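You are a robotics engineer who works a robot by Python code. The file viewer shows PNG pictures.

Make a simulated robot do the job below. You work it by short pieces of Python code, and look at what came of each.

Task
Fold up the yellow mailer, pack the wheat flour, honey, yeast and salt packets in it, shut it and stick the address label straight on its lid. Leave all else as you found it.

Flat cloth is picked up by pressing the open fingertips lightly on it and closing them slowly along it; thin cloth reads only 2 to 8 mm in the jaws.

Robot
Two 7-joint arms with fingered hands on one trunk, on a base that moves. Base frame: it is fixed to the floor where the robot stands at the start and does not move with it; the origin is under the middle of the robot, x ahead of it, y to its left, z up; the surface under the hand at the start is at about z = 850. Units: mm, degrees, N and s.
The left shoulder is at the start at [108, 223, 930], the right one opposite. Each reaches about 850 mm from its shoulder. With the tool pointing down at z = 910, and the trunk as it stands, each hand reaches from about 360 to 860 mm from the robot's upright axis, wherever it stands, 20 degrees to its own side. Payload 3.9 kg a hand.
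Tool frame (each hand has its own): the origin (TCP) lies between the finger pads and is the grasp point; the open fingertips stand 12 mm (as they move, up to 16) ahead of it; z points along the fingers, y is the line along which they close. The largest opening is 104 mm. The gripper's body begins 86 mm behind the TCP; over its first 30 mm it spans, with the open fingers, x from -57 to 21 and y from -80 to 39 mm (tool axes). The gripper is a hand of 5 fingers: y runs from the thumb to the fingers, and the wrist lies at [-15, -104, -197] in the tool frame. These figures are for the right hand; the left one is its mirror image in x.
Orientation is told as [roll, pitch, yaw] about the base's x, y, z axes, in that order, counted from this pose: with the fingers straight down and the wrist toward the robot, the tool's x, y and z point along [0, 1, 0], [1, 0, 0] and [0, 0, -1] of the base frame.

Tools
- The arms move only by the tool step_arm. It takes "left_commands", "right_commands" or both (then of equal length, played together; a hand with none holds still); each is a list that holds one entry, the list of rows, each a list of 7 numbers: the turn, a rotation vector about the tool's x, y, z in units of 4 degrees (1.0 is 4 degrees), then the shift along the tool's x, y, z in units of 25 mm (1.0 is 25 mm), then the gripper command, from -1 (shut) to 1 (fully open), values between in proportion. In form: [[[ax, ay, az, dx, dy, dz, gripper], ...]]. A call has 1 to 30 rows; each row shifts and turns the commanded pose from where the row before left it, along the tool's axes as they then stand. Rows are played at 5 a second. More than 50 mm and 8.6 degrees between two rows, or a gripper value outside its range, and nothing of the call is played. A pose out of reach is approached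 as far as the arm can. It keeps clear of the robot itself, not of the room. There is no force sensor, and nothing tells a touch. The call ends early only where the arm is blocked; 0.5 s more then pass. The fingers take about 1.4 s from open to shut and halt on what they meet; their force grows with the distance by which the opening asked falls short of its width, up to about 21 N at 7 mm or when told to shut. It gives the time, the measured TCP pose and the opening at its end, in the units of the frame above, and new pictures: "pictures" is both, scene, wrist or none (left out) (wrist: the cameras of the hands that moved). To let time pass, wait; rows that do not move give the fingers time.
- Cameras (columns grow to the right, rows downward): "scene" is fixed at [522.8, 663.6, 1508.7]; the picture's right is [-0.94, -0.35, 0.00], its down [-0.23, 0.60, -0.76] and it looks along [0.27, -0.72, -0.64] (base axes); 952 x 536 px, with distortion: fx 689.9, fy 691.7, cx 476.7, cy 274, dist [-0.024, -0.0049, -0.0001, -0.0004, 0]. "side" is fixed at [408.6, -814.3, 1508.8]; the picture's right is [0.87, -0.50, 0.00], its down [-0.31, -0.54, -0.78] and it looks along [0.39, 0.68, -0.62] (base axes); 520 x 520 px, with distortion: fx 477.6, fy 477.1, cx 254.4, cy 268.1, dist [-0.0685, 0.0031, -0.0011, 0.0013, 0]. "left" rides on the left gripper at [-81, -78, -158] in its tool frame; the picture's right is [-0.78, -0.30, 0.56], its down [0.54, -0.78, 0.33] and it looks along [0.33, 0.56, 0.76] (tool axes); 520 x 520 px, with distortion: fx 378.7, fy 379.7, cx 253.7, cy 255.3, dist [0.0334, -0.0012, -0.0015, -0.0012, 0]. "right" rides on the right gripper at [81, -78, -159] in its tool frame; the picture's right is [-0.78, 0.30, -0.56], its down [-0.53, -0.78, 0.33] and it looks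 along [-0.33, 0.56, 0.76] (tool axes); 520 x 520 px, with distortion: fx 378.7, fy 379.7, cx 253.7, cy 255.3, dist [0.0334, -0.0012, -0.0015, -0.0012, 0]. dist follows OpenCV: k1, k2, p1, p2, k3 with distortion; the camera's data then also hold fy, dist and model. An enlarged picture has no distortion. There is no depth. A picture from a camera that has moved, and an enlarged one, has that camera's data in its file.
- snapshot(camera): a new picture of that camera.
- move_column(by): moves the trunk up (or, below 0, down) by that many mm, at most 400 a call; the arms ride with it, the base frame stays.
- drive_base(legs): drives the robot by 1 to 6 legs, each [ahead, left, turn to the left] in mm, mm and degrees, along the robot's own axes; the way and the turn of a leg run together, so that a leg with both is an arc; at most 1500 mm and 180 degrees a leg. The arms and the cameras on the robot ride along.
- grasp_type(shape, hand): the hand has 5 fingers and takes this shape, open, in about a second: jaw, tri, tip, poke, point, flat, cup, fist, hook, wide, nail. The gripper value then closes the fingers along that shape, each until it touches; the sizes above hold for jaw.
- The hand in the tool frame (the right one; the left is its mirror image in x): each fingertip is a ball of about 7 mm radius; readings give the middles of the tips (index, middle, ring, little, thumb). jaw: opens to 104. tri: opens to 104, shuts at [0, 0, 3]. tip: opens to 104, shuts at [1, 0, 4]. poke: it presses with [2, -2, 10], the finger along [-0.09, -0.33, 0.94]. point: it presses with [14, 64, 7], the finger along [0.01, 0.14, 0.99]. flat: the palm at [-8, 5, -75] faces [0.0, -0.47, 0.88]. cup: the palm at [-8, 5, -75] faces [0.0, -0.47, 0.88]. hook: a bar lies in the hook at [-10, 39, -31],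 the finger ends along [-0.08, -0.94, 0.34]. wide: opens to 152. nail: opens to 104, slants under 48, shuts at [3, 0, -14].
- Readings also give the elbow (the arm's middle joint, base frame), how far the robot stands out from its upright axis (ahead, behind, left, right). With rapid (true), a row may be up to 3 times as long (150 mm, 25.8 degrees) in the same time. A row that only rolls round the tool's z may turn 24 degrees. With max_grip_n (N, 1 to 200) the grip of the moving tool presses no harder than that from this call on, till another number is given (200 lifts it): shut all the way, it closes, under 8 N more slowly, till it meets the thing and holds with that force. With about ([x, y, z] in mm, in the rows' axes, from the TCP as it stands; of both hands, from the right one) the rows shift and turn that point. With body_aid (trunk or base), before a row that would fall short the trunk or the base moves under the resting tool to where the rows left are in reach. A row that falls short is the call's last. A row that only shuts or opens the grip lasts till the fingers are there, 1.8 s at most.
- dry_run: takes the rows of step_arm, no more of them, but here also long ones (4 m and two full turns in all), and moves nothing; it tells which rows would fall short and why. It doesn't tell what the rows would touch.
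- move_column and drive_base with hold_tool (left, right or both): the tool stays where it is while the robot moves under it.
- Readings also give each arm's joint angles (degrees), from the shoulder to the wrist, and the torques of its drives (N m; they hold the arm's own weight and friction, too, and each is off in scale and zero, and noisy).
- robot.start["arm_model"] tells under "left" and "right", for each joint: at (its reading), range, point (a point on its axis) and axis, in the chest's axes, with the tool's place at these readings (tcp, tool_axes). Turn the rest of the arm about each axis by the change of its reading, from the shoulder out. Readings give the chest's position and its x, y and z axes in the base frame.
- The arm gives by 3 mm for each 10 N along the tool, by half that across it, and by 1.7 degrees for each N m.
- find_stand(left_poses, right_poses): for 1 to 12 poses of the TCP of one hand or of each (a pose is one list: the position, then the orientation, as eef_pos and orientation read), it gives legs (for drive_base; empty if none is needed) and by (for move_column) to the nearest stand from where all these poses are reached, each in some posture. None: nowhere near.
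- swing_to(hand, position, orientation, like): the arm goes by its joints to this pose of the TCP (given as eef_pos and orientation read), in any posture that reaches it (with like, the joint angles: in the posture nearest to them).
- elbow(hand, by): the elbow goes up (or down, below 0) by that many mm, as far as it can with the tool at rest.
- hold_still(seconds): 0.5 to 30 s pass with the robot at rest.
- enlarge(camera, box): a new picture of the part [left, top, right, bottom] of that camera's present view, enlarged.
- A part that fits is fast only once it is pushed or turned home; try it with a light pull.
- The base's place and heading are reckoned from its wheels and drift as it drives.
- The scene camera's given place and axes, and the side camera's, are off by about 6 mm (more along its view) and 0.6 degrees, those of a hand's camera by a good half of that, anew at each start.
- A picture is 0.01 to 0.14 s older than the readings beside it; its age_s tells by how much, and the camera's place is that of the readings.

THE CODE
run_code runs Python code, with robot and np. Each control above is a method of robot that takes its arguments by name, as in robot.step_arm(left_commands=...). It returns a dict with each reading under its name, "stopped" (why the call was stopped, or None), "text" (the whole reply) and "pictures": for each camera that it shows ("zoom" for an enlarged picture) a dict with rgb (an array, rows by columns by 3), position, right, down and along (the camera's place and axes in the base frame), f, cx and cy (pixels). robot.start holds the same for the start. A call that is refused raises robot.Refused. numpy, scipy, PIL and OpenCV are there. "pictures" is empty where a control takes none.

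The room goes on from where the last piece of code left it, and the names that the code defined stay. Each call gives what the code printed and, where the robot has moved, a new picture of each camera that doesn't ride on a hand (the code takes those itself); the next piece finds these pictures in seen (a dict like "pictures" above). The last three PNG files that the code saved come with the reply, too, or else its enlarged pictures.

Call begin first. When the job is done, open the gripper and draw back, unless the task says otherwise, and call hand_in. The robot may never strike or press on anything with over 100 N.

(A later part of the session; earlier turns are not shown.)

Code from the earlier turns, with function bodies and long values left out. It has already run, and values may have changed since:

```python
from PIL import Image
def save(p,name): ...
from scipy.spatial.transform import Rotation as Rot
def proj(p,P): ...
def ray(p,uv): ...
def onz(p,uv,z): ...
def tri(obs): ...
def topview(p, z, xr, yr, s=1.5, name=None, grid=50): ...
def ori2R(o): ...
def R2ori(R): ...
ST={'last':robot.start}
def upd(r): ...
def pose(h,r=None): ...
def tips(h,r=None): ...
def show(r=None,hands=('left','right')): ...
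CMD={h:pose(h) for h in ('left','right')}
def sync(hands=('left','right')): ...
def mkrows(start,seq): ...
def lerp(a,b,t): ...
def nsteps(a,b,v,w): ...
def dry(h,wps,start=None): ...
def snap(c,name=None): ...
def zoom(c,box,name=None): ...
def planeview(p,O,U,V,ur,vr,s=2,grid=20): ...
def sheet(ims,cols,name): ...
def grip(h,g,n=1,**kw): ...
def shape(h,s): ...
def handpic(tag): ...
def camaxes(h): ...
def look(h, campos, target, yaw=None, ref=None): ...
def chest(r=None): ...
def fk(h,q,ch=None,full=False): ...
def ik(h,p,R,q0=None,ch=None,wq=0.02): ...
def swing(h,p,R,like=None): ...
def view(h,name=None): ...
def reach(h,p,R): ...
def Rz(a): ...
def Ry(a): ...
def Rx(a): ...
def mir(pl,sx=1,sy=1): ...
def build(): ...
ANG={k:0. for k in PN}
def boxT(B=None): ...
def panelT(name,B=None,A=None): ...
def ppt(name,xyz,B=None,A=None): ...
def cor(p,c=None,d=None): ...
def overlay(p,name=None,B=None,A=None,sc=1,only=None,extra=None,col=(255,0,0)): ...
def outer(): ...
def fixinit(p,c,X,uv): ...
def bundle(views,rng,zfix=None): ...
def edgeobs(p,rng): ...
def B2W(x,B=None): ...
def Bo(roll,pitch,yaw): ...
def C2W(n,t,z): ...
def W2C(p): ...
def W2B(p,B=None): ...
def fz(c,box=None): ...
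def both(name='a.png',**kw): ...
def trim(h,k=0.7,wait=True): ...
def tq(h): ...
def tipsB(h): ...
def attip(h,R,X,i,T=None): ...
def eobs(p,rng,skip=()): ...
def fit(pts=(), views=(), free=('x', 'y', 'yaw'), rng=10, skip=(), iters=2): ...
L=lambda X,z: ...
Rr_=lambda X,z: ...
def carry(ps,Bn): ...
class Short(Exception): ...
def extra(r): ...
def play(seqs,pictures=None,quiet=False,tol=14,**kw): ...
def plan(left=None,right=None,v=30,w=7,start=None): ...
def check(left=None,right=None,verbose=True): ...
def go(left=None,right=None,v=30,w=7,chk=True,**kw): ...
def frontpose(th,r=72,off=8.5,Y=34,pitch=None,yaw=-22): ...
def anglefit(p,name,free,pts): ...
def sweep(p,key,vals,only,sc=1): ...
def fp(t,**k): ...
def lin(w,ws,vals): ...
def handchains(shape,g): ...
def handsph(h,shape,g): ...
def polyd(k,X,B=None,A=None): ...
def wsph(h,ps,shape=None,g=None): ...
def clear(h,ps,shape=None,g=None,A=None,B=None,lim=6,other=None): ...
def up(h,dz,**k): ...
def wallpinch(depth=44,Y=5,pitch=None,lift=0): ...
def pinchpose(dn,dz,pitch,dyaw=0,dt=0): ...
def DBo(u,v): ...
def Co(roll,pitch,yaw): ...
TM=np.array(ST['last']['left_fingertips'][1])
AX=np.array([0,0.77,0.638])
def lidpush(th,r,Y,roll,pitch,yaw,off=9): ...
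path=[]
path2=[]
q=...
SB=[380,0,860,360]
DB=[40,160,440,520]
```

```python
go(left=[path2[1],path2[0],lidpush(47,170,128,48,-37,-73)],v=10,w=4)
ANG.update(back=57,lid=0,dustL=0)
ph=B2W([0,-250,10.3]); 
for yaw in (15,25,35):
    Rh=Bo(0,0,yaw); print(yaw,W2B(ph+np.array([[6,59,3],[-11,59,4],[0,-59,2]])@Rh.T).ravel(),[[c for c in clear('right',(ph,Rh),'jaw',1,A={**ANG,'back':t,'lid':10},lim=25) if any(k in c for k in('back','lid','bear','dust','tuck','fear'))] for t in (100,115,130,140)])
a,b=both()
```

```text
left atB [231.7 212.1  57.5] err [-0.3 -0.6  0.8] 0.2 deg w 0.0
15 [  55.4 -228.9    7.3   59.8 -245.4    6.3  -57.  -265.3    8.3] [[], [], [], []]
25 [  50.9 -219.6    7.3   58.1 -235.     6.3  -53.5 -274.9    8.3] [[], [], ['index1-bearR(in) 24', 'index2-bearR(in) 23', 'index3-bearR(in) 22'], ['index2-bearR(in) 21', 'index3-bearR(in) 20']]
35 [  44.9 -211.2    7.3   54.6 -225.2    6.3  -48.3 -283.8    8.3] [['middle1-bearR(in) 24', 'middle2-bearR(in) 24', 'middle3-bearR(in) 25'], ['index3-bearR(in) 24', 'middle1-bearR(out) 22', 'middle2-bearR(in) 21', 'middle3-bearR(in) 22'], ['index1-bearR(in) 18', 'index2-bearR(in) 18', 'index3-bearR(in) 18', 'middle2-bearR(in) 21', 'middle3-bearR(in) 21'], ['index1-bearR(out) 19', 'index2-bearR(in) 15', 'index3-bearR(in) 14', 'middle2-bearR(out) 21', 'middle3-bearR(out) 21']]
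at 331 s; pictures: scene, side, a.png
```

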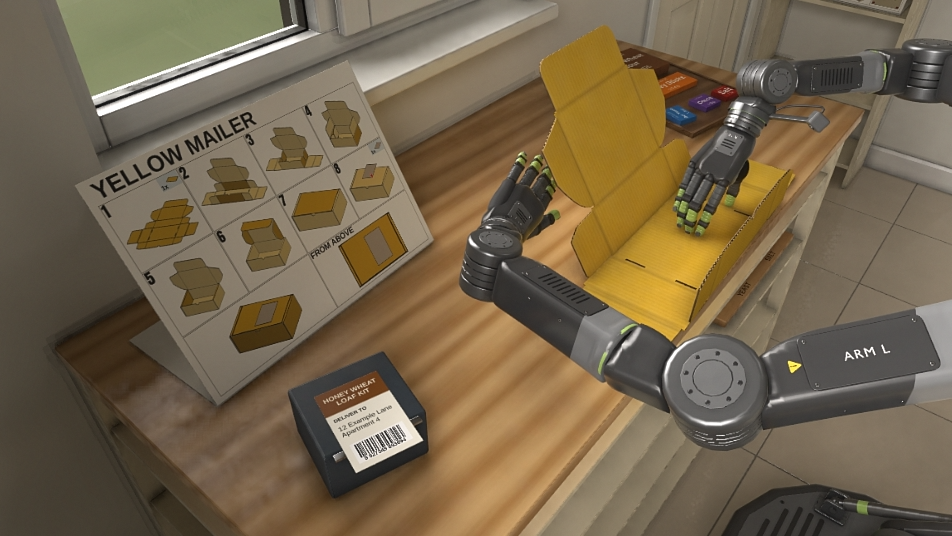

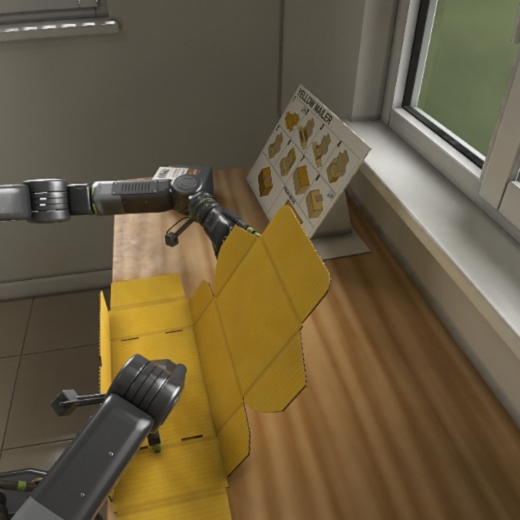

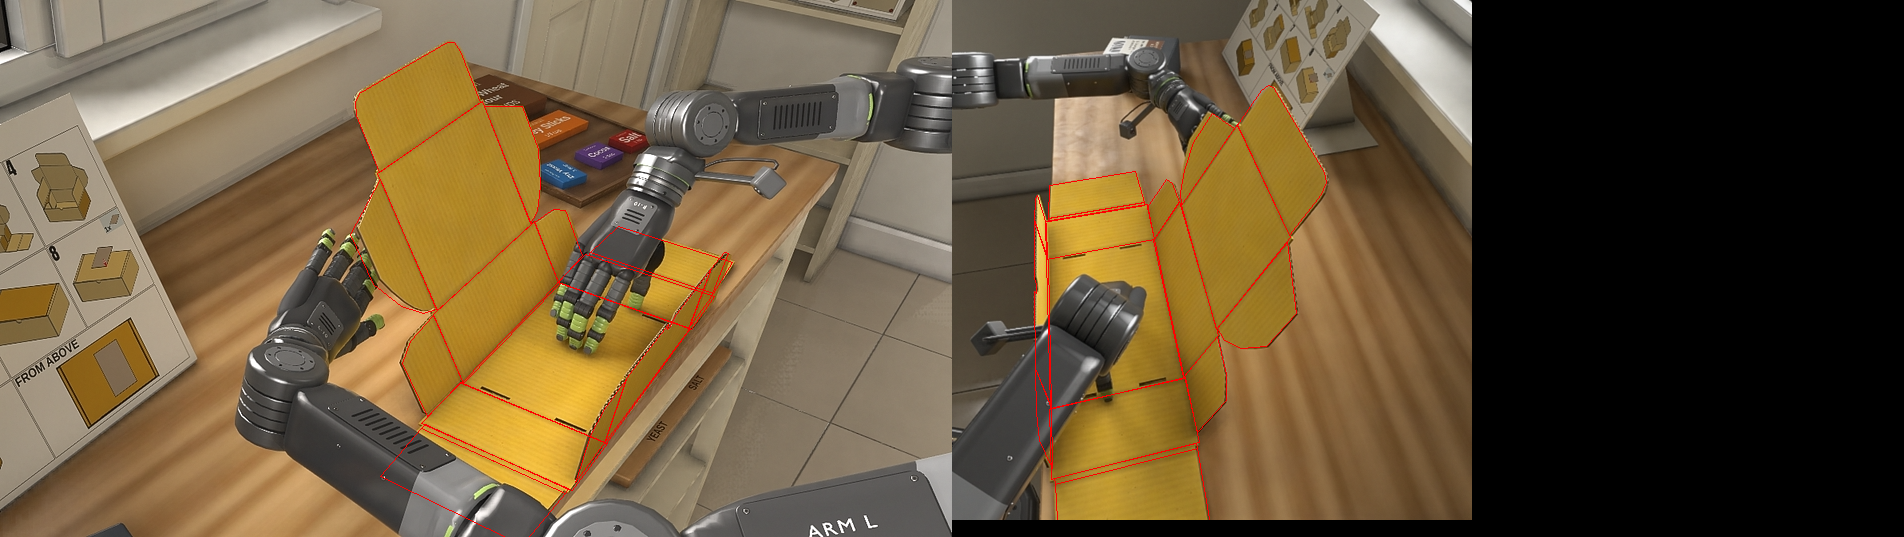

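```python
Rh=Bo(0,0,15); ph=B2W([5,-243,10.3])
p,R=CMD['right']
go(right=[(p+[0,0,30],R),(B2W([-5,-230,60]),Bo(0,0,80)),(B2W([5,-250,90]),Rh),(ph+[0,0,18],Rh)]); trim('right'); t0=tq('right')
go(right=(ph-[0,0,13],Rh),v=5); print(tq('right')-t0, tipsB('right')[[1,4]])
path3=[];q=None
for th,r_,Y,roll,pitch,yaw in ((56,172,118,54,-37,-77),(68,176,90,62,-37,-83),(80,178,65,70,-37,-88),(92,178,50,78,-37,-92),(104,178,45,85,-36,-93),(116,178,45,92,-34,-93),(126,178,45,98,-33,-92),(132,178,45,100,-32,-91)):
    ps=lidpush(th,r_,Y,roll,pitch,yaw,off=12); path3.append(ps); q,e1,e2=ik('left',*ps,q0=q)
    A={**ANG,'back':th-4,'lid':8,'dustL':3}
    print(th,q,round(e1,1),clear('left',ps,A=A,lim=2,other=wsph('right',pose('right'))),'cam',W2B(wsph('left',ps)[0][-1]))
print(check(left=path3))
```

```text
right atB [   2.9 -242.    28.1] err [-2.1  1.  -0.2] 0.1 deg w 94.6
right atB [   7.4 -242.9    9.7] err [ 2.4  0.1 12.4] 1.9 deg w 91.5
[-8.8 -0.8 -6.9 -0.9  0.7 -1.2 -0.1] [[  65.6 -238.8    8.9]
 [ -50.5 -257.9    6. ]]
56 [  65.4   32.7  -43.2   51.4  127.   -59.4 -132.5] 0.0 ['index1-dustL(out) -8', 'index2-dustL(out) -8', 'index3-dustL(out) -4', 'middle1-dustL(out) -9', 'middle2-dustL(out) -4', 'middle3-dustL(out) 0', 'ring1-dustL(out) -4', 'ring2-dustL(out) -2', 'thumb3-dustL(out) 1'] cam [ 80.9 345.   64.8]
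68 [  64.1   30.   -36.3   55.9  120.8  -63.6 -135.6] 0.0 ['index2-lid(out) 2', 'index3-lid(out) -3', 'middle2-lid(out) 1', 'middle3-lid(out) 1', 'index1-dustL(out) -9', 'index2-dustL(out) -5', 'index3-dustL(out) -4', 'middle1-dustL(out) -7', 'middle2-dustL(out) -1', 'middle3-dustL(out) 1', 'palm-dustL(out) -2', 'ring1-dustL(out) -1', 'thumb2-dustL(out) 1', 'thumb3-dustL(out) -1'] cam [ 87.8 328.4  81.3]
80 [  61.2   27.8  -30.4   62.8  116.1  -66.1 -138.5] 0.0 ['index2-lid(out) -3', 'index3-lid(out) -3', 'middle1-lid(out) 2', 'middle2-lid(out) 2', 'index1-dustL(out) -3', 'index2-dustL(out) -3', 'middle1-dustL(out) 1', 'middle2-dustL(out) 2', 'palm-dustL(out) -4', 'thumb3-dustL(out) -1'] cam [ 87.  309.2  91.2]
92 [  56.8   26.   -24.6   70.4  112.6  -68.5 -142.2] 0.0 ['index1-lid(out) -0', 'index2-lid(out) -2', 'index3-lid(out) -3', 'thumb3-lid(out) -1', 'index1-dustL(out) -0', 'index2-dustL(out) 1', 'thumb3-dustL(out) 0'] cam [ 80.2 295.7  93.5]
104 [  50.6   26.   -19.4   81.2  108.6  -68.6 -143.4] 0.0 ['index1-lid(out) -0', 'index2-lid(out) -3', 'index3-lid(out) -4', 'thumb3-lid(out) -3', 'index1-dustL(out) 0', 'thumb3-dustL(out) -1'] cam [ 59.  291.6  94.2]
116 [  44.1   26.2  -14.8   91.4  104.7  -69.  -145.3] 0.0 ['index1-lid(out) -1', 'index2-lid(out) -4', 'index3-lid(out) -6', 'thumb3-lid(out) -6', 'index1-dustL(out) 1', 'thumb2-dustL(out) 1', 'thumb3-dustL(out) -5'] cam [ 34.9 293.6  92.9]
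126 [  37.5   25.3  -10.5   99.4  101.4  -69.2 -148.3] 0.0 ['index1-lid(out) -1', 'index2-lid(out) -5', 'index3-lid(out) -7', 'thumb3-lid(out) -7', 'index1-dustL(out) -0', 'thumb2-dustL(out) -2', 'thumb3-dustL(out) -7'] cam [ 12.8 294.6  84.6]
132 [  33.6   24.6   -8.1  104.    98.8  -69.6 -148.5] 0.0 ['index1-lid(out) -2', 'index2-lid(out) -6', 'index3-lid(out) -7', 'thumb3-lid(in) -6', 'index1-dustL(out) -1', 'thumb2-dustL(out) -5', 'thumb3-dustL(out) -8'] cam [ -3.6 296.   79. ]
True
at 342 s; pictures: scene, side
```

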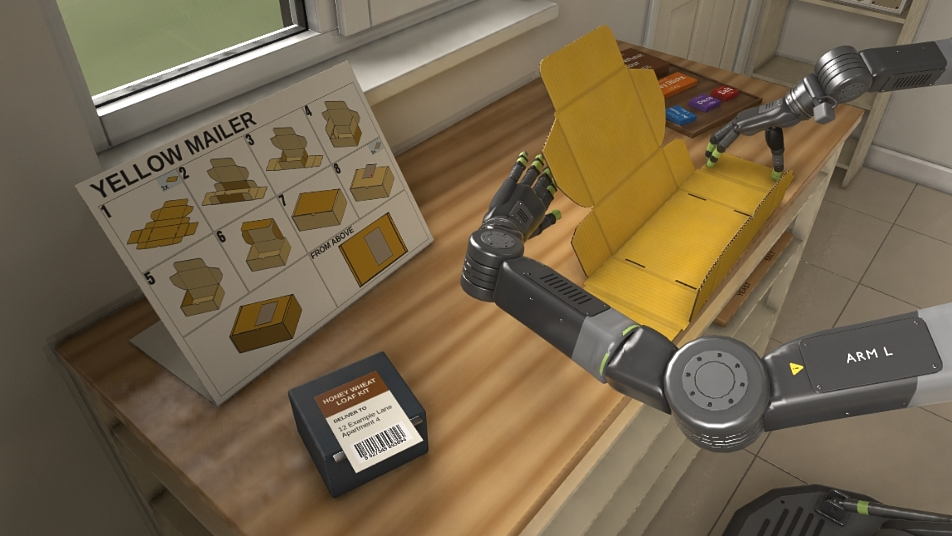

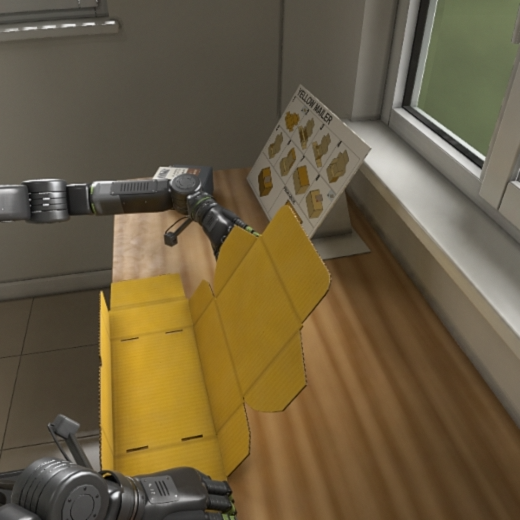

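```python
def elb(h): return W2C(np.array(ST['last'][h+'_elbow']))
go(left=path3[:4],v=10,w=4); print(elb('left'))
go(left=path3[4:6],v=10,w=4); print(elb('left'))
ANG.update(back=114,lid=8,dustL=3)
a,b=both()
```

```text
left atB [164.5 118.2 153.8] err [-1.1  0.3  1.9] 0.1 deg w 0.0
[383.1 307.  992.6]
left atB [ 98.  111.2 163.4] err [-0.2  0.8  1.2] 0.4 deg w 0.0
[337.6 338.7 973.1]
at 351 s; pictures: scene, side, a.png
```

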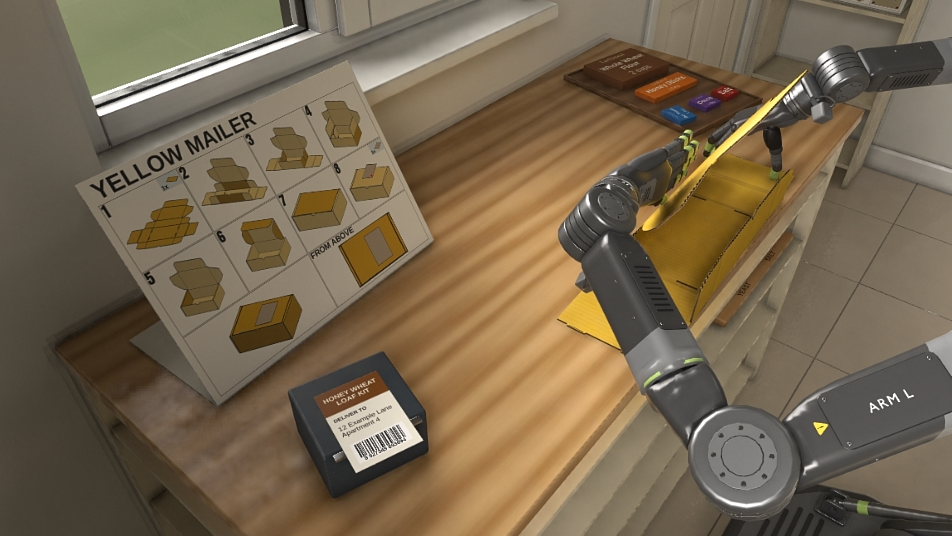

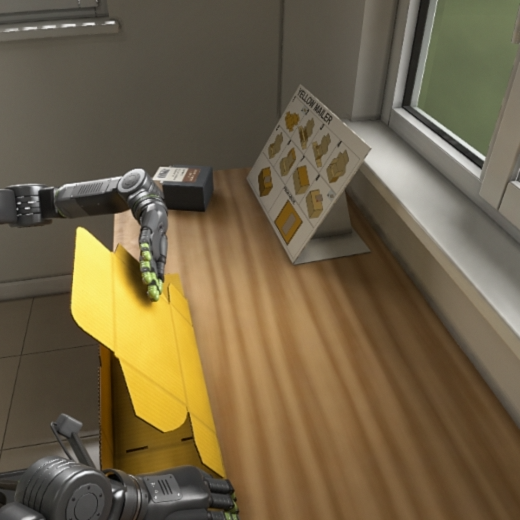

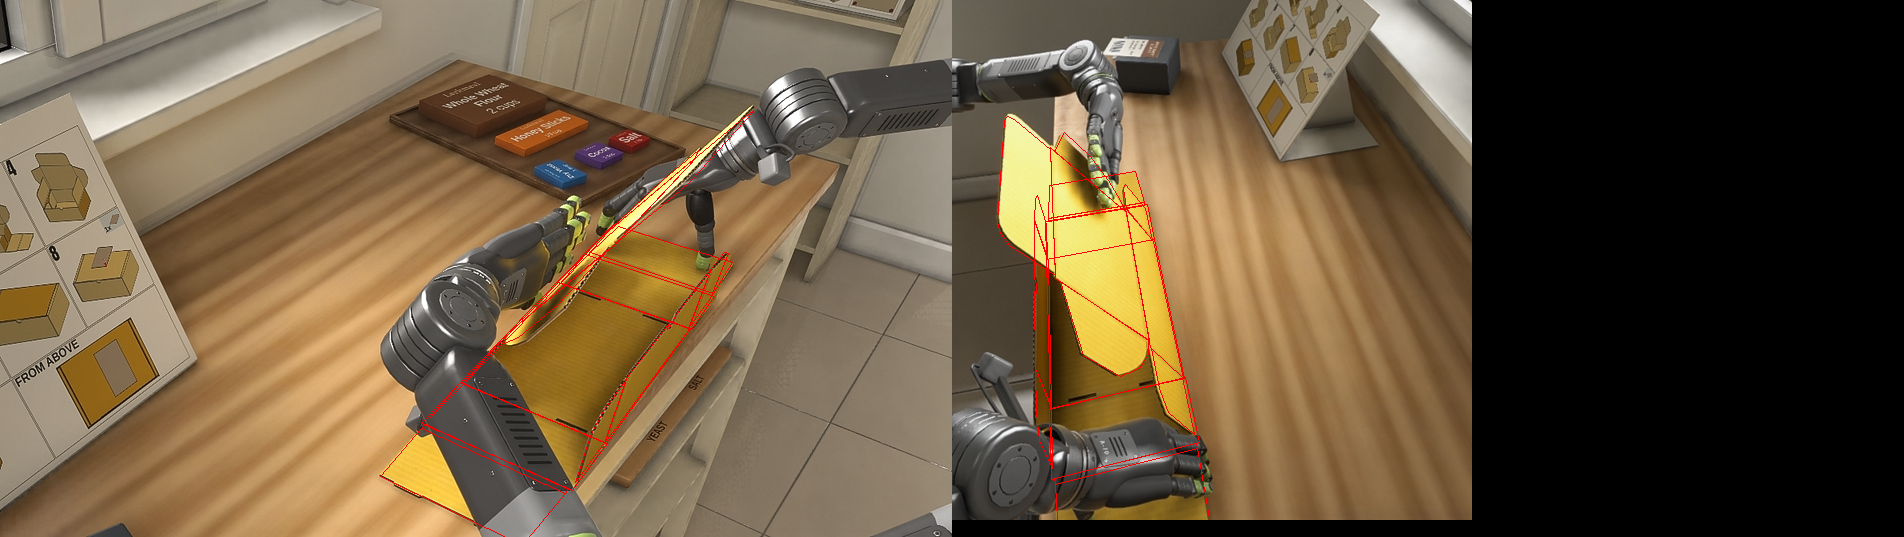

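```python
go(left=[lidpush(127,178,45,98,-33,-92,off=12)],v=8,w=4)
ANG.update(back=126,lid=8,dustL=6); a=fz('scene',SB); b=fz('side',DB); s1=[overlay(a),overlay(b)]
go(left=[path3[5],path3[4],path3[3],path3[2],lidpush(78,178,135,66,-37,-85,off=14)],v=12,w=5)
ANG.update(back=92,lid=0,dustL=0); a=fz('scene',SB); b=fz('side',DB); sheet(s1+[overlay(a),overlay(b)],2,'a.png')
```

```text
left atB [ 67.9 110.2 156.1] err [ 0.8 -0.8 -0. ] 0.2 deg w 0.0
left atB [192.8 213.5 129.7] err [-1.3  1.3  0.5] 0.4 deg w 0.0
at 361 s; pictures: scene, side, a.png
```

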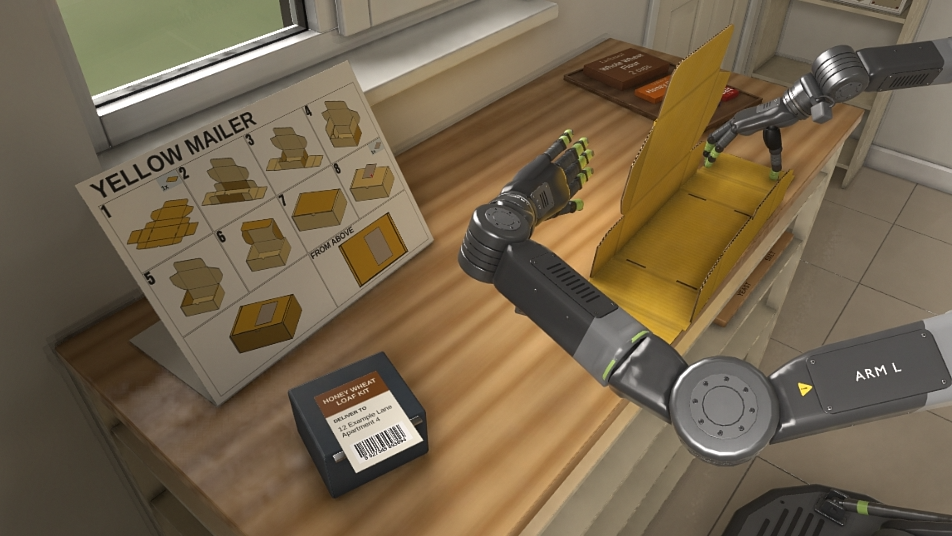

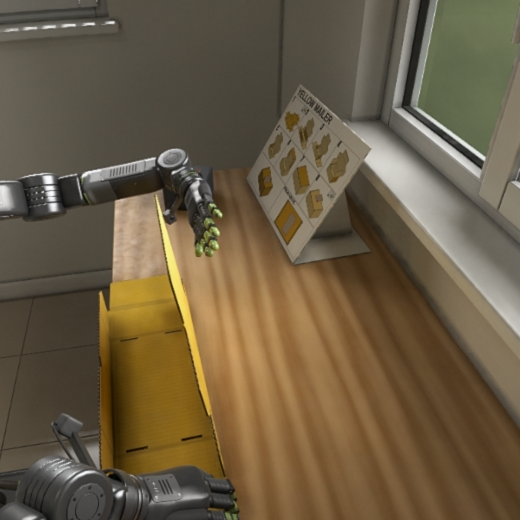

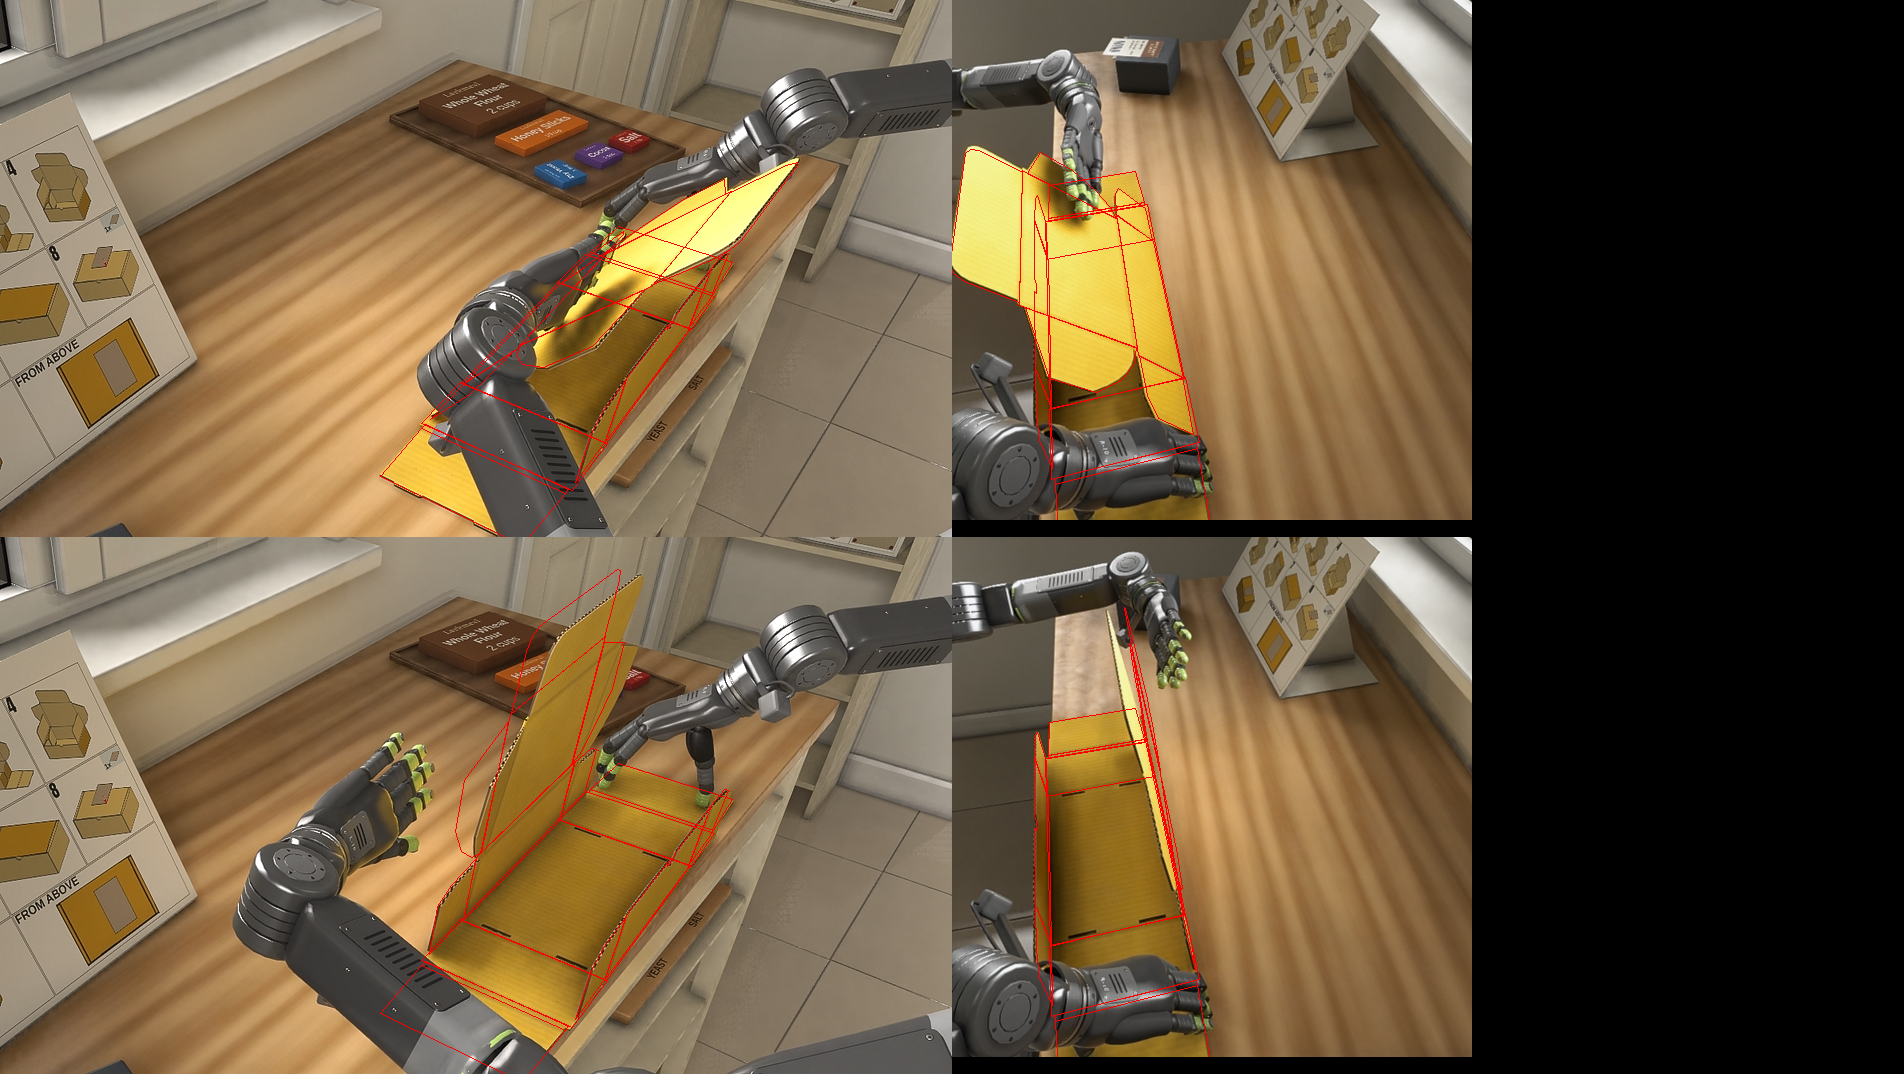

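```python
go(left=[lidpush(80,178,235,50,-35,-80,off=14),(B2W([0,320,150]),Bo(0,-10,-50))],v=20,w=6)
ANG.update(back=93,lid=5,dustL=6,front=88)
b=fz('side',[60,180,300,520]); a=fz('scene',[560,10,820,350]); c=fz('left')
sheet([overlay(b,sc=1.5),overlay(c,sc=1.5)],2,'a.png'); overlay(a,'b.png',sc=1.6);
```

```text
left atB [ -2.2 319.3 149.7] err [-2.2 -0.7 -0.3] 0.4 deg w 0.0
at 368 s; pictures: scene, side, a.png, b.png
```

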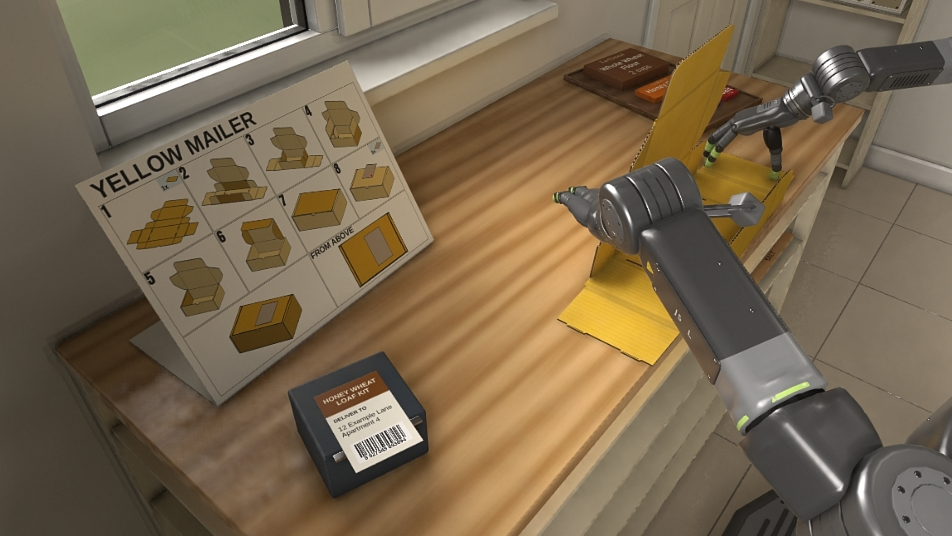

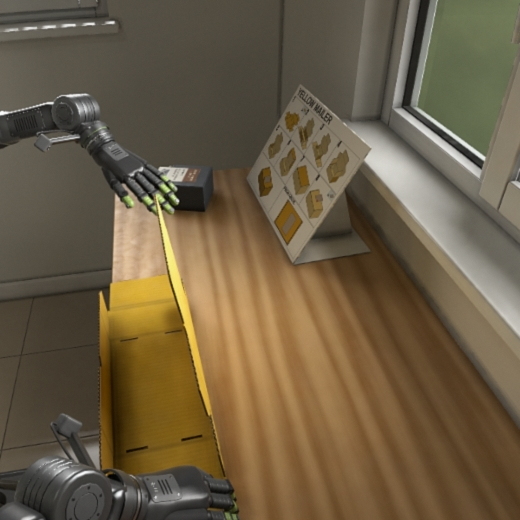

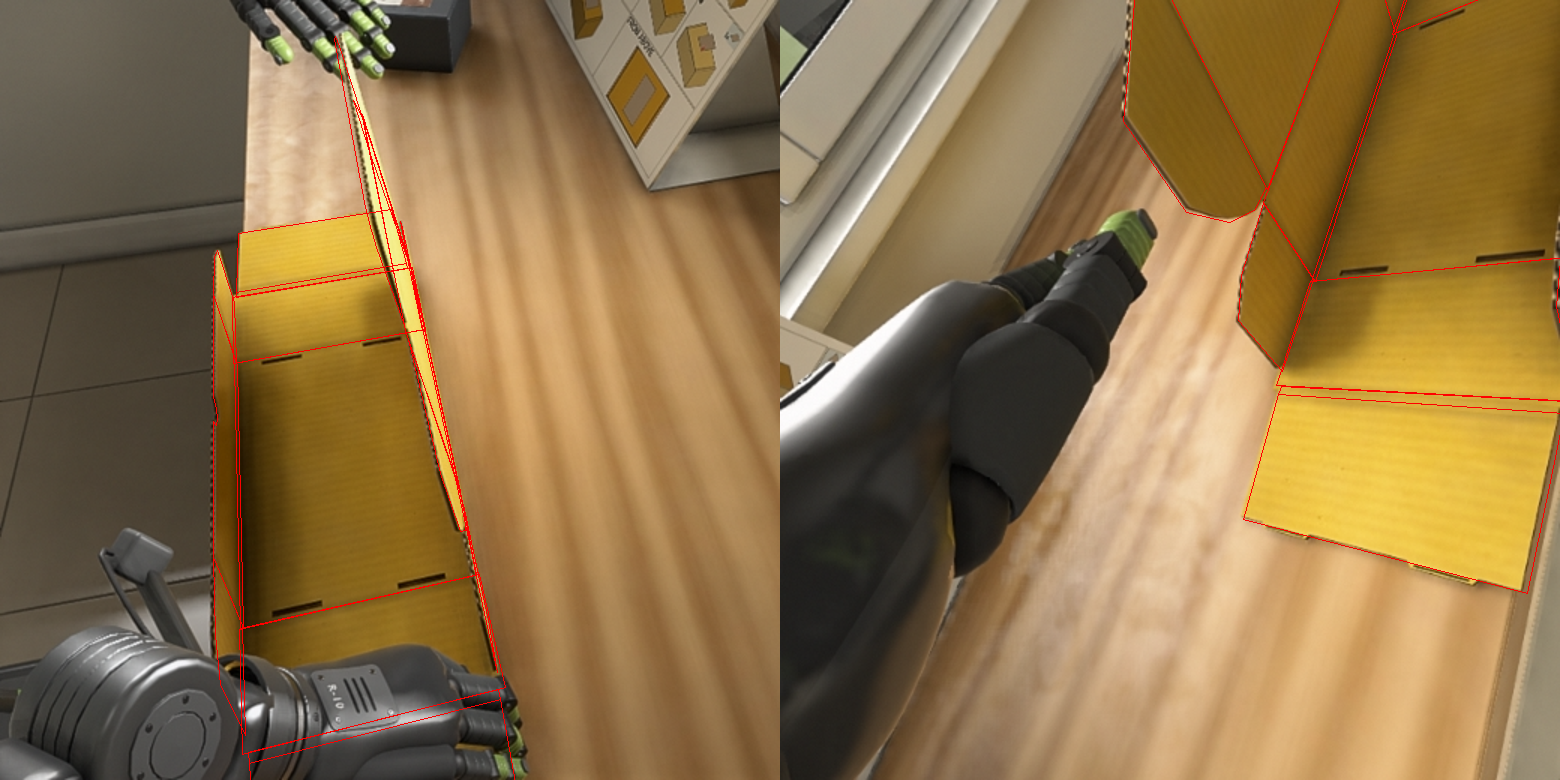

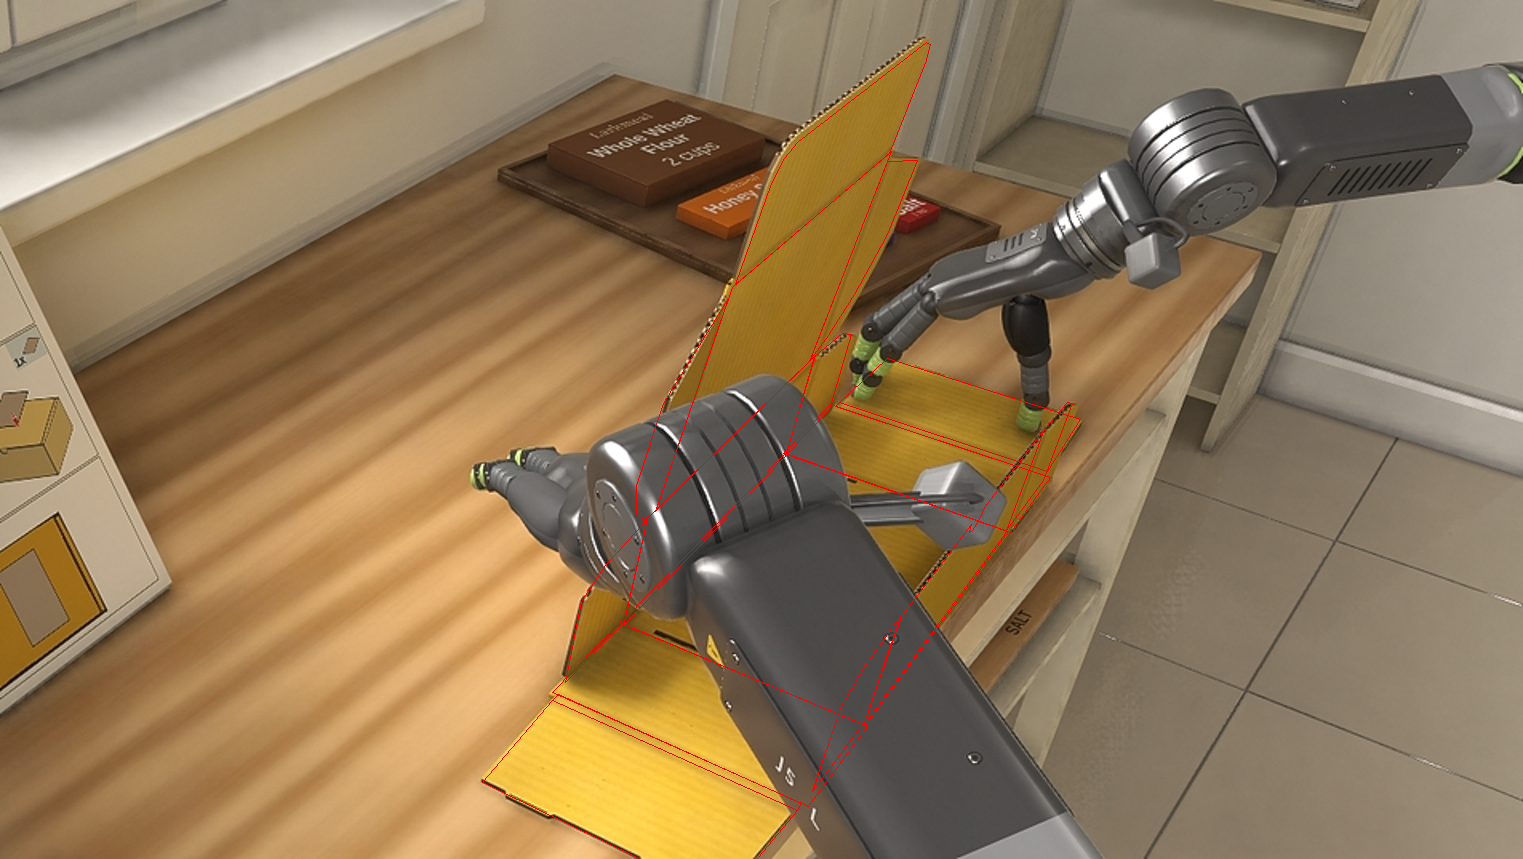

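```python
def S_(h): return 1 if h=='left' else -1
def mo(h,roll,pitch,yaw): s=S_(h); return Bo(roll*s,pitch,yaw*s)   # given for the left hand, mirrored for the right
def holdbase(h,X=-12,Y=70,yaw=-84,depth=10,via=True):
    s=S_(h); R=mo(h,0,0,yaw); p=B2W([X,Y*s,10.3])
    wp=[(p+[0,0,22],R,1)]
    if via: wp=[(B2W([X,250*s,60]),R,1)]+wp
    go(**{h:wp}); trim(h); t0=tq(h); go(**{h:(p-[0,0,depth],R)},v=5); print('hold',tq(h)-t0)
p,R=CMD['right']; go(right=[(p+[0,0,40],R),(B2W([-5,-275,60]),Bo(0,0,84))])
holdbase('right')
shape('left','point'); upd(robot.hold_still(seconds=0.7)); TI={'left':np.array(ST['last']['left_fingertips'][0])}; print(ST['last']['left_fingertips'])
def earpose(h,fb,phi,r=54,z=45,off=8.5,pitch=-30,yaw=-80,roll=0):
    s=S_(h); k=('fear' if fb<0 else 'bear')+('L' if s>0 else 'R'); A={**ANG,k:phi}
    X=ppt(k,(fb*(79.5+z),s*(120.3+r),-1.5-off),None,A)
    return attip(h,mo(h,roll,pitch,yaw),X,0,TI[h]),A
for fb,yaws in ((1,(-86,-70)),(-1,(-62,-75))):
  q=None
  for phi in (0,20,45,70,90,110,125):
    ps,A=earpose('left',fb,phi,yaw=np.interp(phi,[20,90],yaws)); q,e1,_=ik('left',*ps,q0=q)
    print(fb,phi,q,round(e1,1),clear('left',ps,A=A,lim=8,other=wsph('right',pose('right'))))
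```

```text
right atB [  -4.2 -274.9   59.9] err [ 0.8  0.1 -0.1] 0.2 deg w 99.1
right atB [-12.2 -69.2  32.1] err [-0.2  0.8 -0.2] 0.1 deg w 99.1
right atB [-10.2 -70.    8.9] err [1.8 0.  8.6] 1.5 deg w 99.9
hold [-7.  -0.1 -5.8 -0.2 -1.  -1.  -0.1]
[[-12.9, 59.1, 3.6], [9.6, -7.8, -58.0], [25.0, -10.2, -62.5], [36.9, -10.0, -67.6], [-17.9, 30.4, -27.5]]
1 0 [ 61.2  39.5 -45.2  57.3 123.1 -79.5 -82.1] 0.0 ['index2-bearL(out) 1', 'index3-bearL(out) 0']
1 20 [ 56.8  41.8 -41.6  64.3 121.6 -78.2 -79.4] 0.0 ['index2-bearL(out) 4', 'index3-bearL(out) -1']
1 45 [ 47.7  47.1 -36.8  79.6 119.1 -68.3 -71.3] 0.0 ['index2-bearL(out) 6', 'index3-bearL(out) -2']
1 70 [ 40.8  50.4 -34.2  91.8 114.7 -58.2 -62.8] 0.0 ['index2-bearL(out) 7', 'index3-bearL(out) -3']
1 90 [ 37.4  51.6 -34.   99.3 108.8 -50.5 -54.7] 0.0 ['index2-bearL(out) 8', 'index3-bearL(out) -4']
1 110 [ 38.2  49.5 -35.1 100.3 105.3 -49.5 -51.5] 0.0 ['index2-bearL(out) 7', 'index3-bearL(out) -4']
1 125 [ 39.4  47.4 -35.9  99.9 102.8 -49.4 -49.6] 0.0 ['index2-bearL(out) 7', 'index3-bearL(out) -4']
-1 0 [ 39.2  86.7 -60.3 125.9 145.3 -17.8 -80.2] 0.0 ['index2-fearL(out) 2', 'index3-fearL(out) -1']
-1 20 [ 36.8  83.3 -54.9 122.7 138.3 -20.3 -72.7] 0.0 ['index2-fearL(out) 4', 'index3-fearL(out) -3']
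-1 45 [ 38.5  75.8 -50.9 115.5 131.4 -30.1 -67.3] 0.0 ['index2-fearL(out) 6', 'index3-fearL(out) -3']
-1 70 [ 41.1  68.  -48.6 109.6 126.1 -38.4 -64.2] 0.0 ['index2-fearL(out) 8', 'index3-fearL(out) -4']
-1 90 [ 42.6  62.3 -47.  106.1 122.5 -44.  -62.7] 0.0 ['index2-fearL(out) 8', 'index3-fearL(out) -4']
-1 110 [ 42.6  59.7 -46.7 107.3 117.7 -43.1 -58.2] 0.0 ['index2-fearL(out) 7', 'index3-fearL(out) -3']
-1 125 [ 42.1  58.3 -46.4 109.  114.1 -42.2 -54.9] 0.0 ['index2-fearL(out) 6', 'index3-fearL(out) -3']
at 380 s; pictures: scene, side
```

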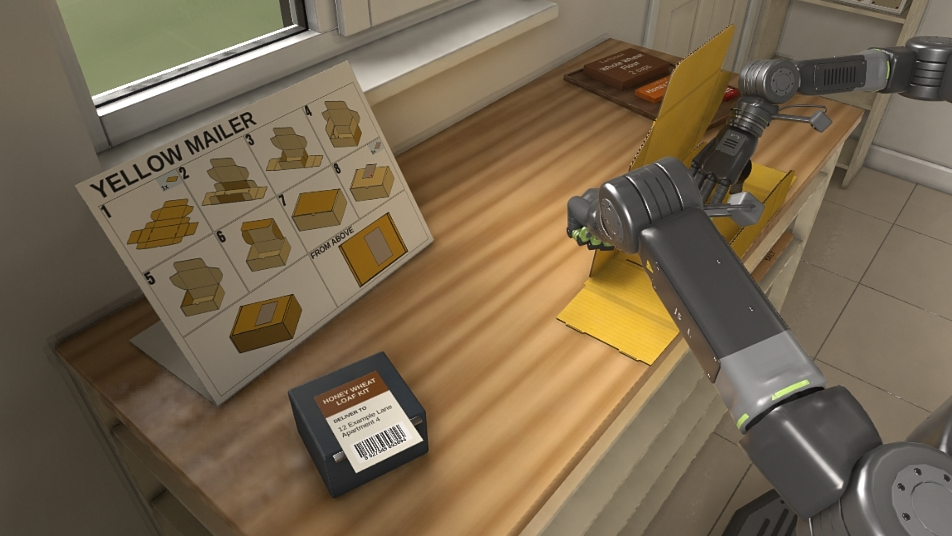

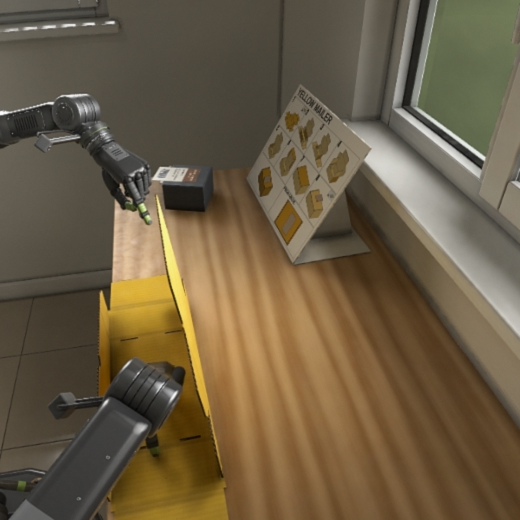

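```python
def foldear(h,fb,top=124,first=0):
    yaws=(-86,-70) if fb>0 else (-62,-75)
    P=lambda phi,**k: earpose(h,fb,phi,yaw=np.interp(phi,[20,90],yaws),**k)[0]
    s0=P(first,r=98,off=17)
    go(**{h:[(s0[0]+[0,0,25]+B2W([0,25*S_(h),0])-B2W([0,0,0]),s0[1]),s0]},v=25); trim(h)
    TI[h]=np.array(ST['last'][h+'_fingertips'][0])
    go(**{h:[P(first,off=15)]+[P(t) for t in list(range(first,top-5,15))+[top]]},v=8,w=4)
    k=('fear' if fb<0 else 'bear')+('L' if h=='left' else 'R'); ANG[k]=top
    i1=overlay(fz(h),sc=1.4); print(tipsB(h)[0],ST['last'][h+'_fingertips'][0])
    e=P(85,off=45)
    go(**{h:[P(105),P(85,off=12),e]},v=12); ANG[k]=top-33
    sheet([i1,overlay(fz(h),sc=1.4)],2,'a.png')
foldear('left',1)
```

```text
left atB [102.2 272.3  17.9] err [-1.1  0.2  0. ] 0.1 deg w 0.0
left atB [ 23.8 158.9  19.3] err [2.1 7.5 4.9] 1.9 deg w 96.2
[ 27.9 105.   50.1] [-15.4, 60.3, 1.1]
left atB [ 21.5 225.8  14.2] err [-1.   1.6 -0.2] 0.3 deg w 0.1
at 395 s; pictures: scene, side, a.png
```

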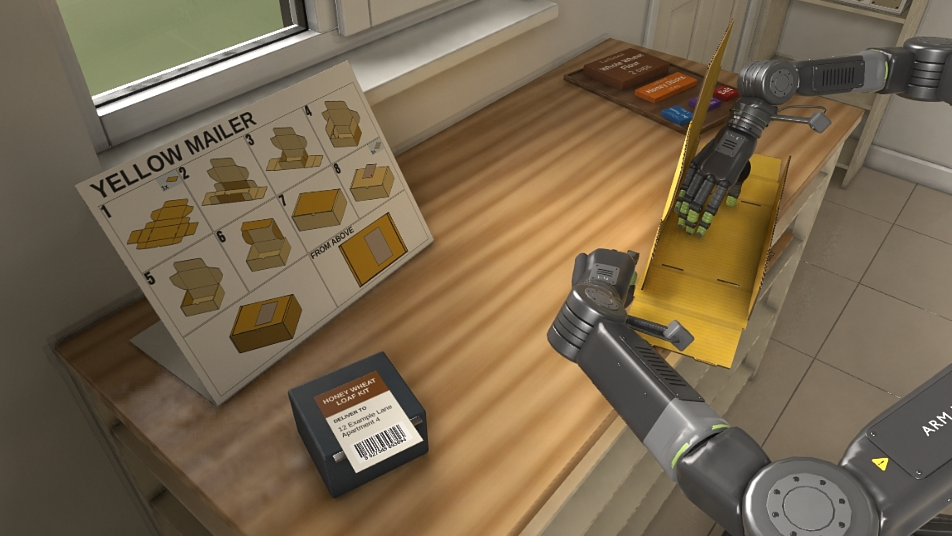

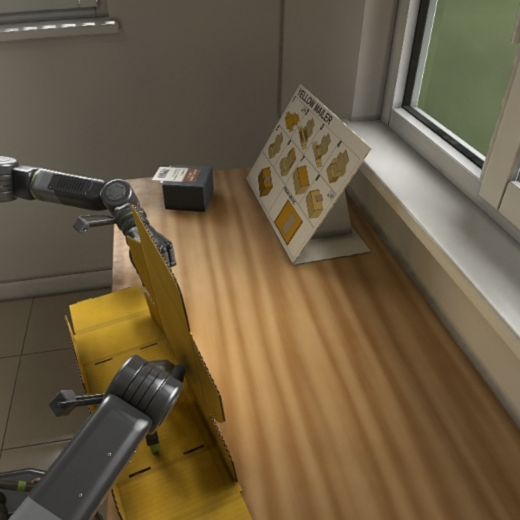

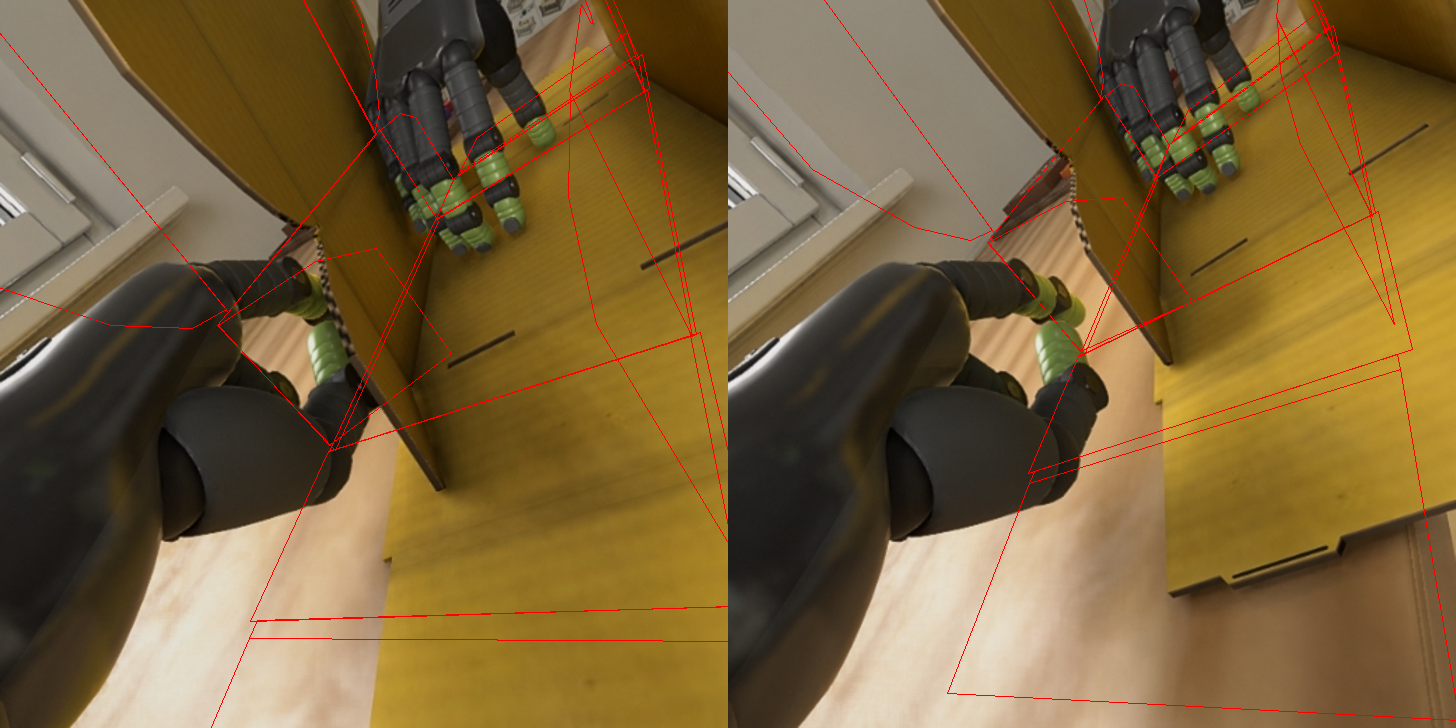

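```python
a=fz('scene',[520,0,860,390]); b=fz('side',[30,170,330,520]); c=fz('left')
sheet([Image.fromarray(a['rgb']),Image.fromarray(b['rgb'])],2,'a.png'); save(c,'b.png'); print(tq('right'),tipsB('right'))
```

```text
[ 8.4  2.3  0.  -0.8 -1.1 -1.  -0.1] [[ -11.2   -9.5    7.5]
 [   5.    -8.1    7.2]
 [  22.8  -11.3   11. ]
 [  36.9  -17.    28.8]
 [ -17.7 -126.     6.5]]
at 398 s; pictures: a.png, b.png
```

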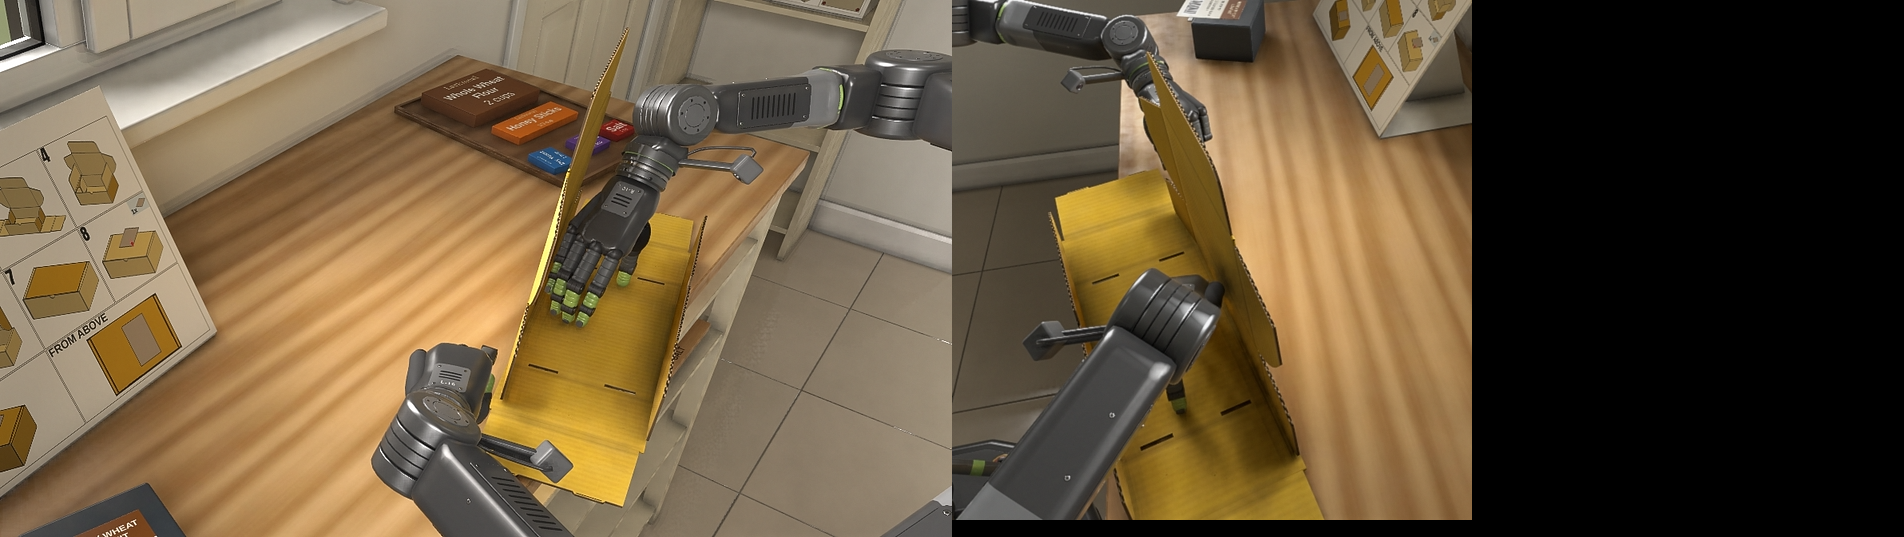

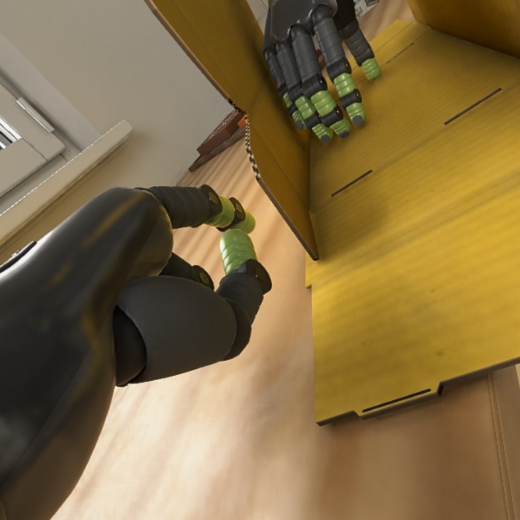

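```python
pts=[(a,'base',(42,117),(543,369)),(a,'base',(-42,117),(620,389)),(b,'base',(42,117),DBo(1171,257)),(b,'base',(-42,117),DBo(1106,279)),(b,'base',(42,-117),DBo(1236,407)),(b,'base',(-42,-117),DBo(1157,442)),(c,'base',(42,117),(352,183)),(c,'base',(-42,117),(472,107))]
fit(pts=pts); ANG['bearL']=10
fit(pts=[(c,'bearL',(83,194.4,-1.5),(316,258)),(c,'bearL',(145.2,194.4,-1.5),(260,181)),(a,'bearL',(83,194.4,-1.5),(502,399))],free=('bearL','back'))
sheet([overlay(a),overlay(b)],2,'a.png'); overlay(c,'b.png',sc=1.5); print(W2C(B2W([0,0,0])),clear('right',pose('right')))
```

```text
{'x': 488.6, 'y': -317.7, 'yaw': -3.5} n [] med res 0.52 [ 0.3 -1.1  0.2 -0.5  0.1 -0.4 -1.2  0.4  0.5  0.7  0.1  0.6  0.1  2.2  1.   1.7]
{'bearL': 6.9, 'back': 93.7} n [] med res 1.36 [ 4.4  6.7 -0.4  0.1 -0.9  1.9]
[ 561.8 -155.1  853.3] ['index3-base(in) 0', 'middle3-base(in) -0', 'ring3-base(in) 4', 'thumb3-base(in) -1', 'little1-back(in) 6', 'little2-back(in) 5', 'little3-back(in) 5', 'index3-table 3', 'middle3-table 3', 'thumb3-table 2']
at 398 s; pictures: a.png, b.png
```

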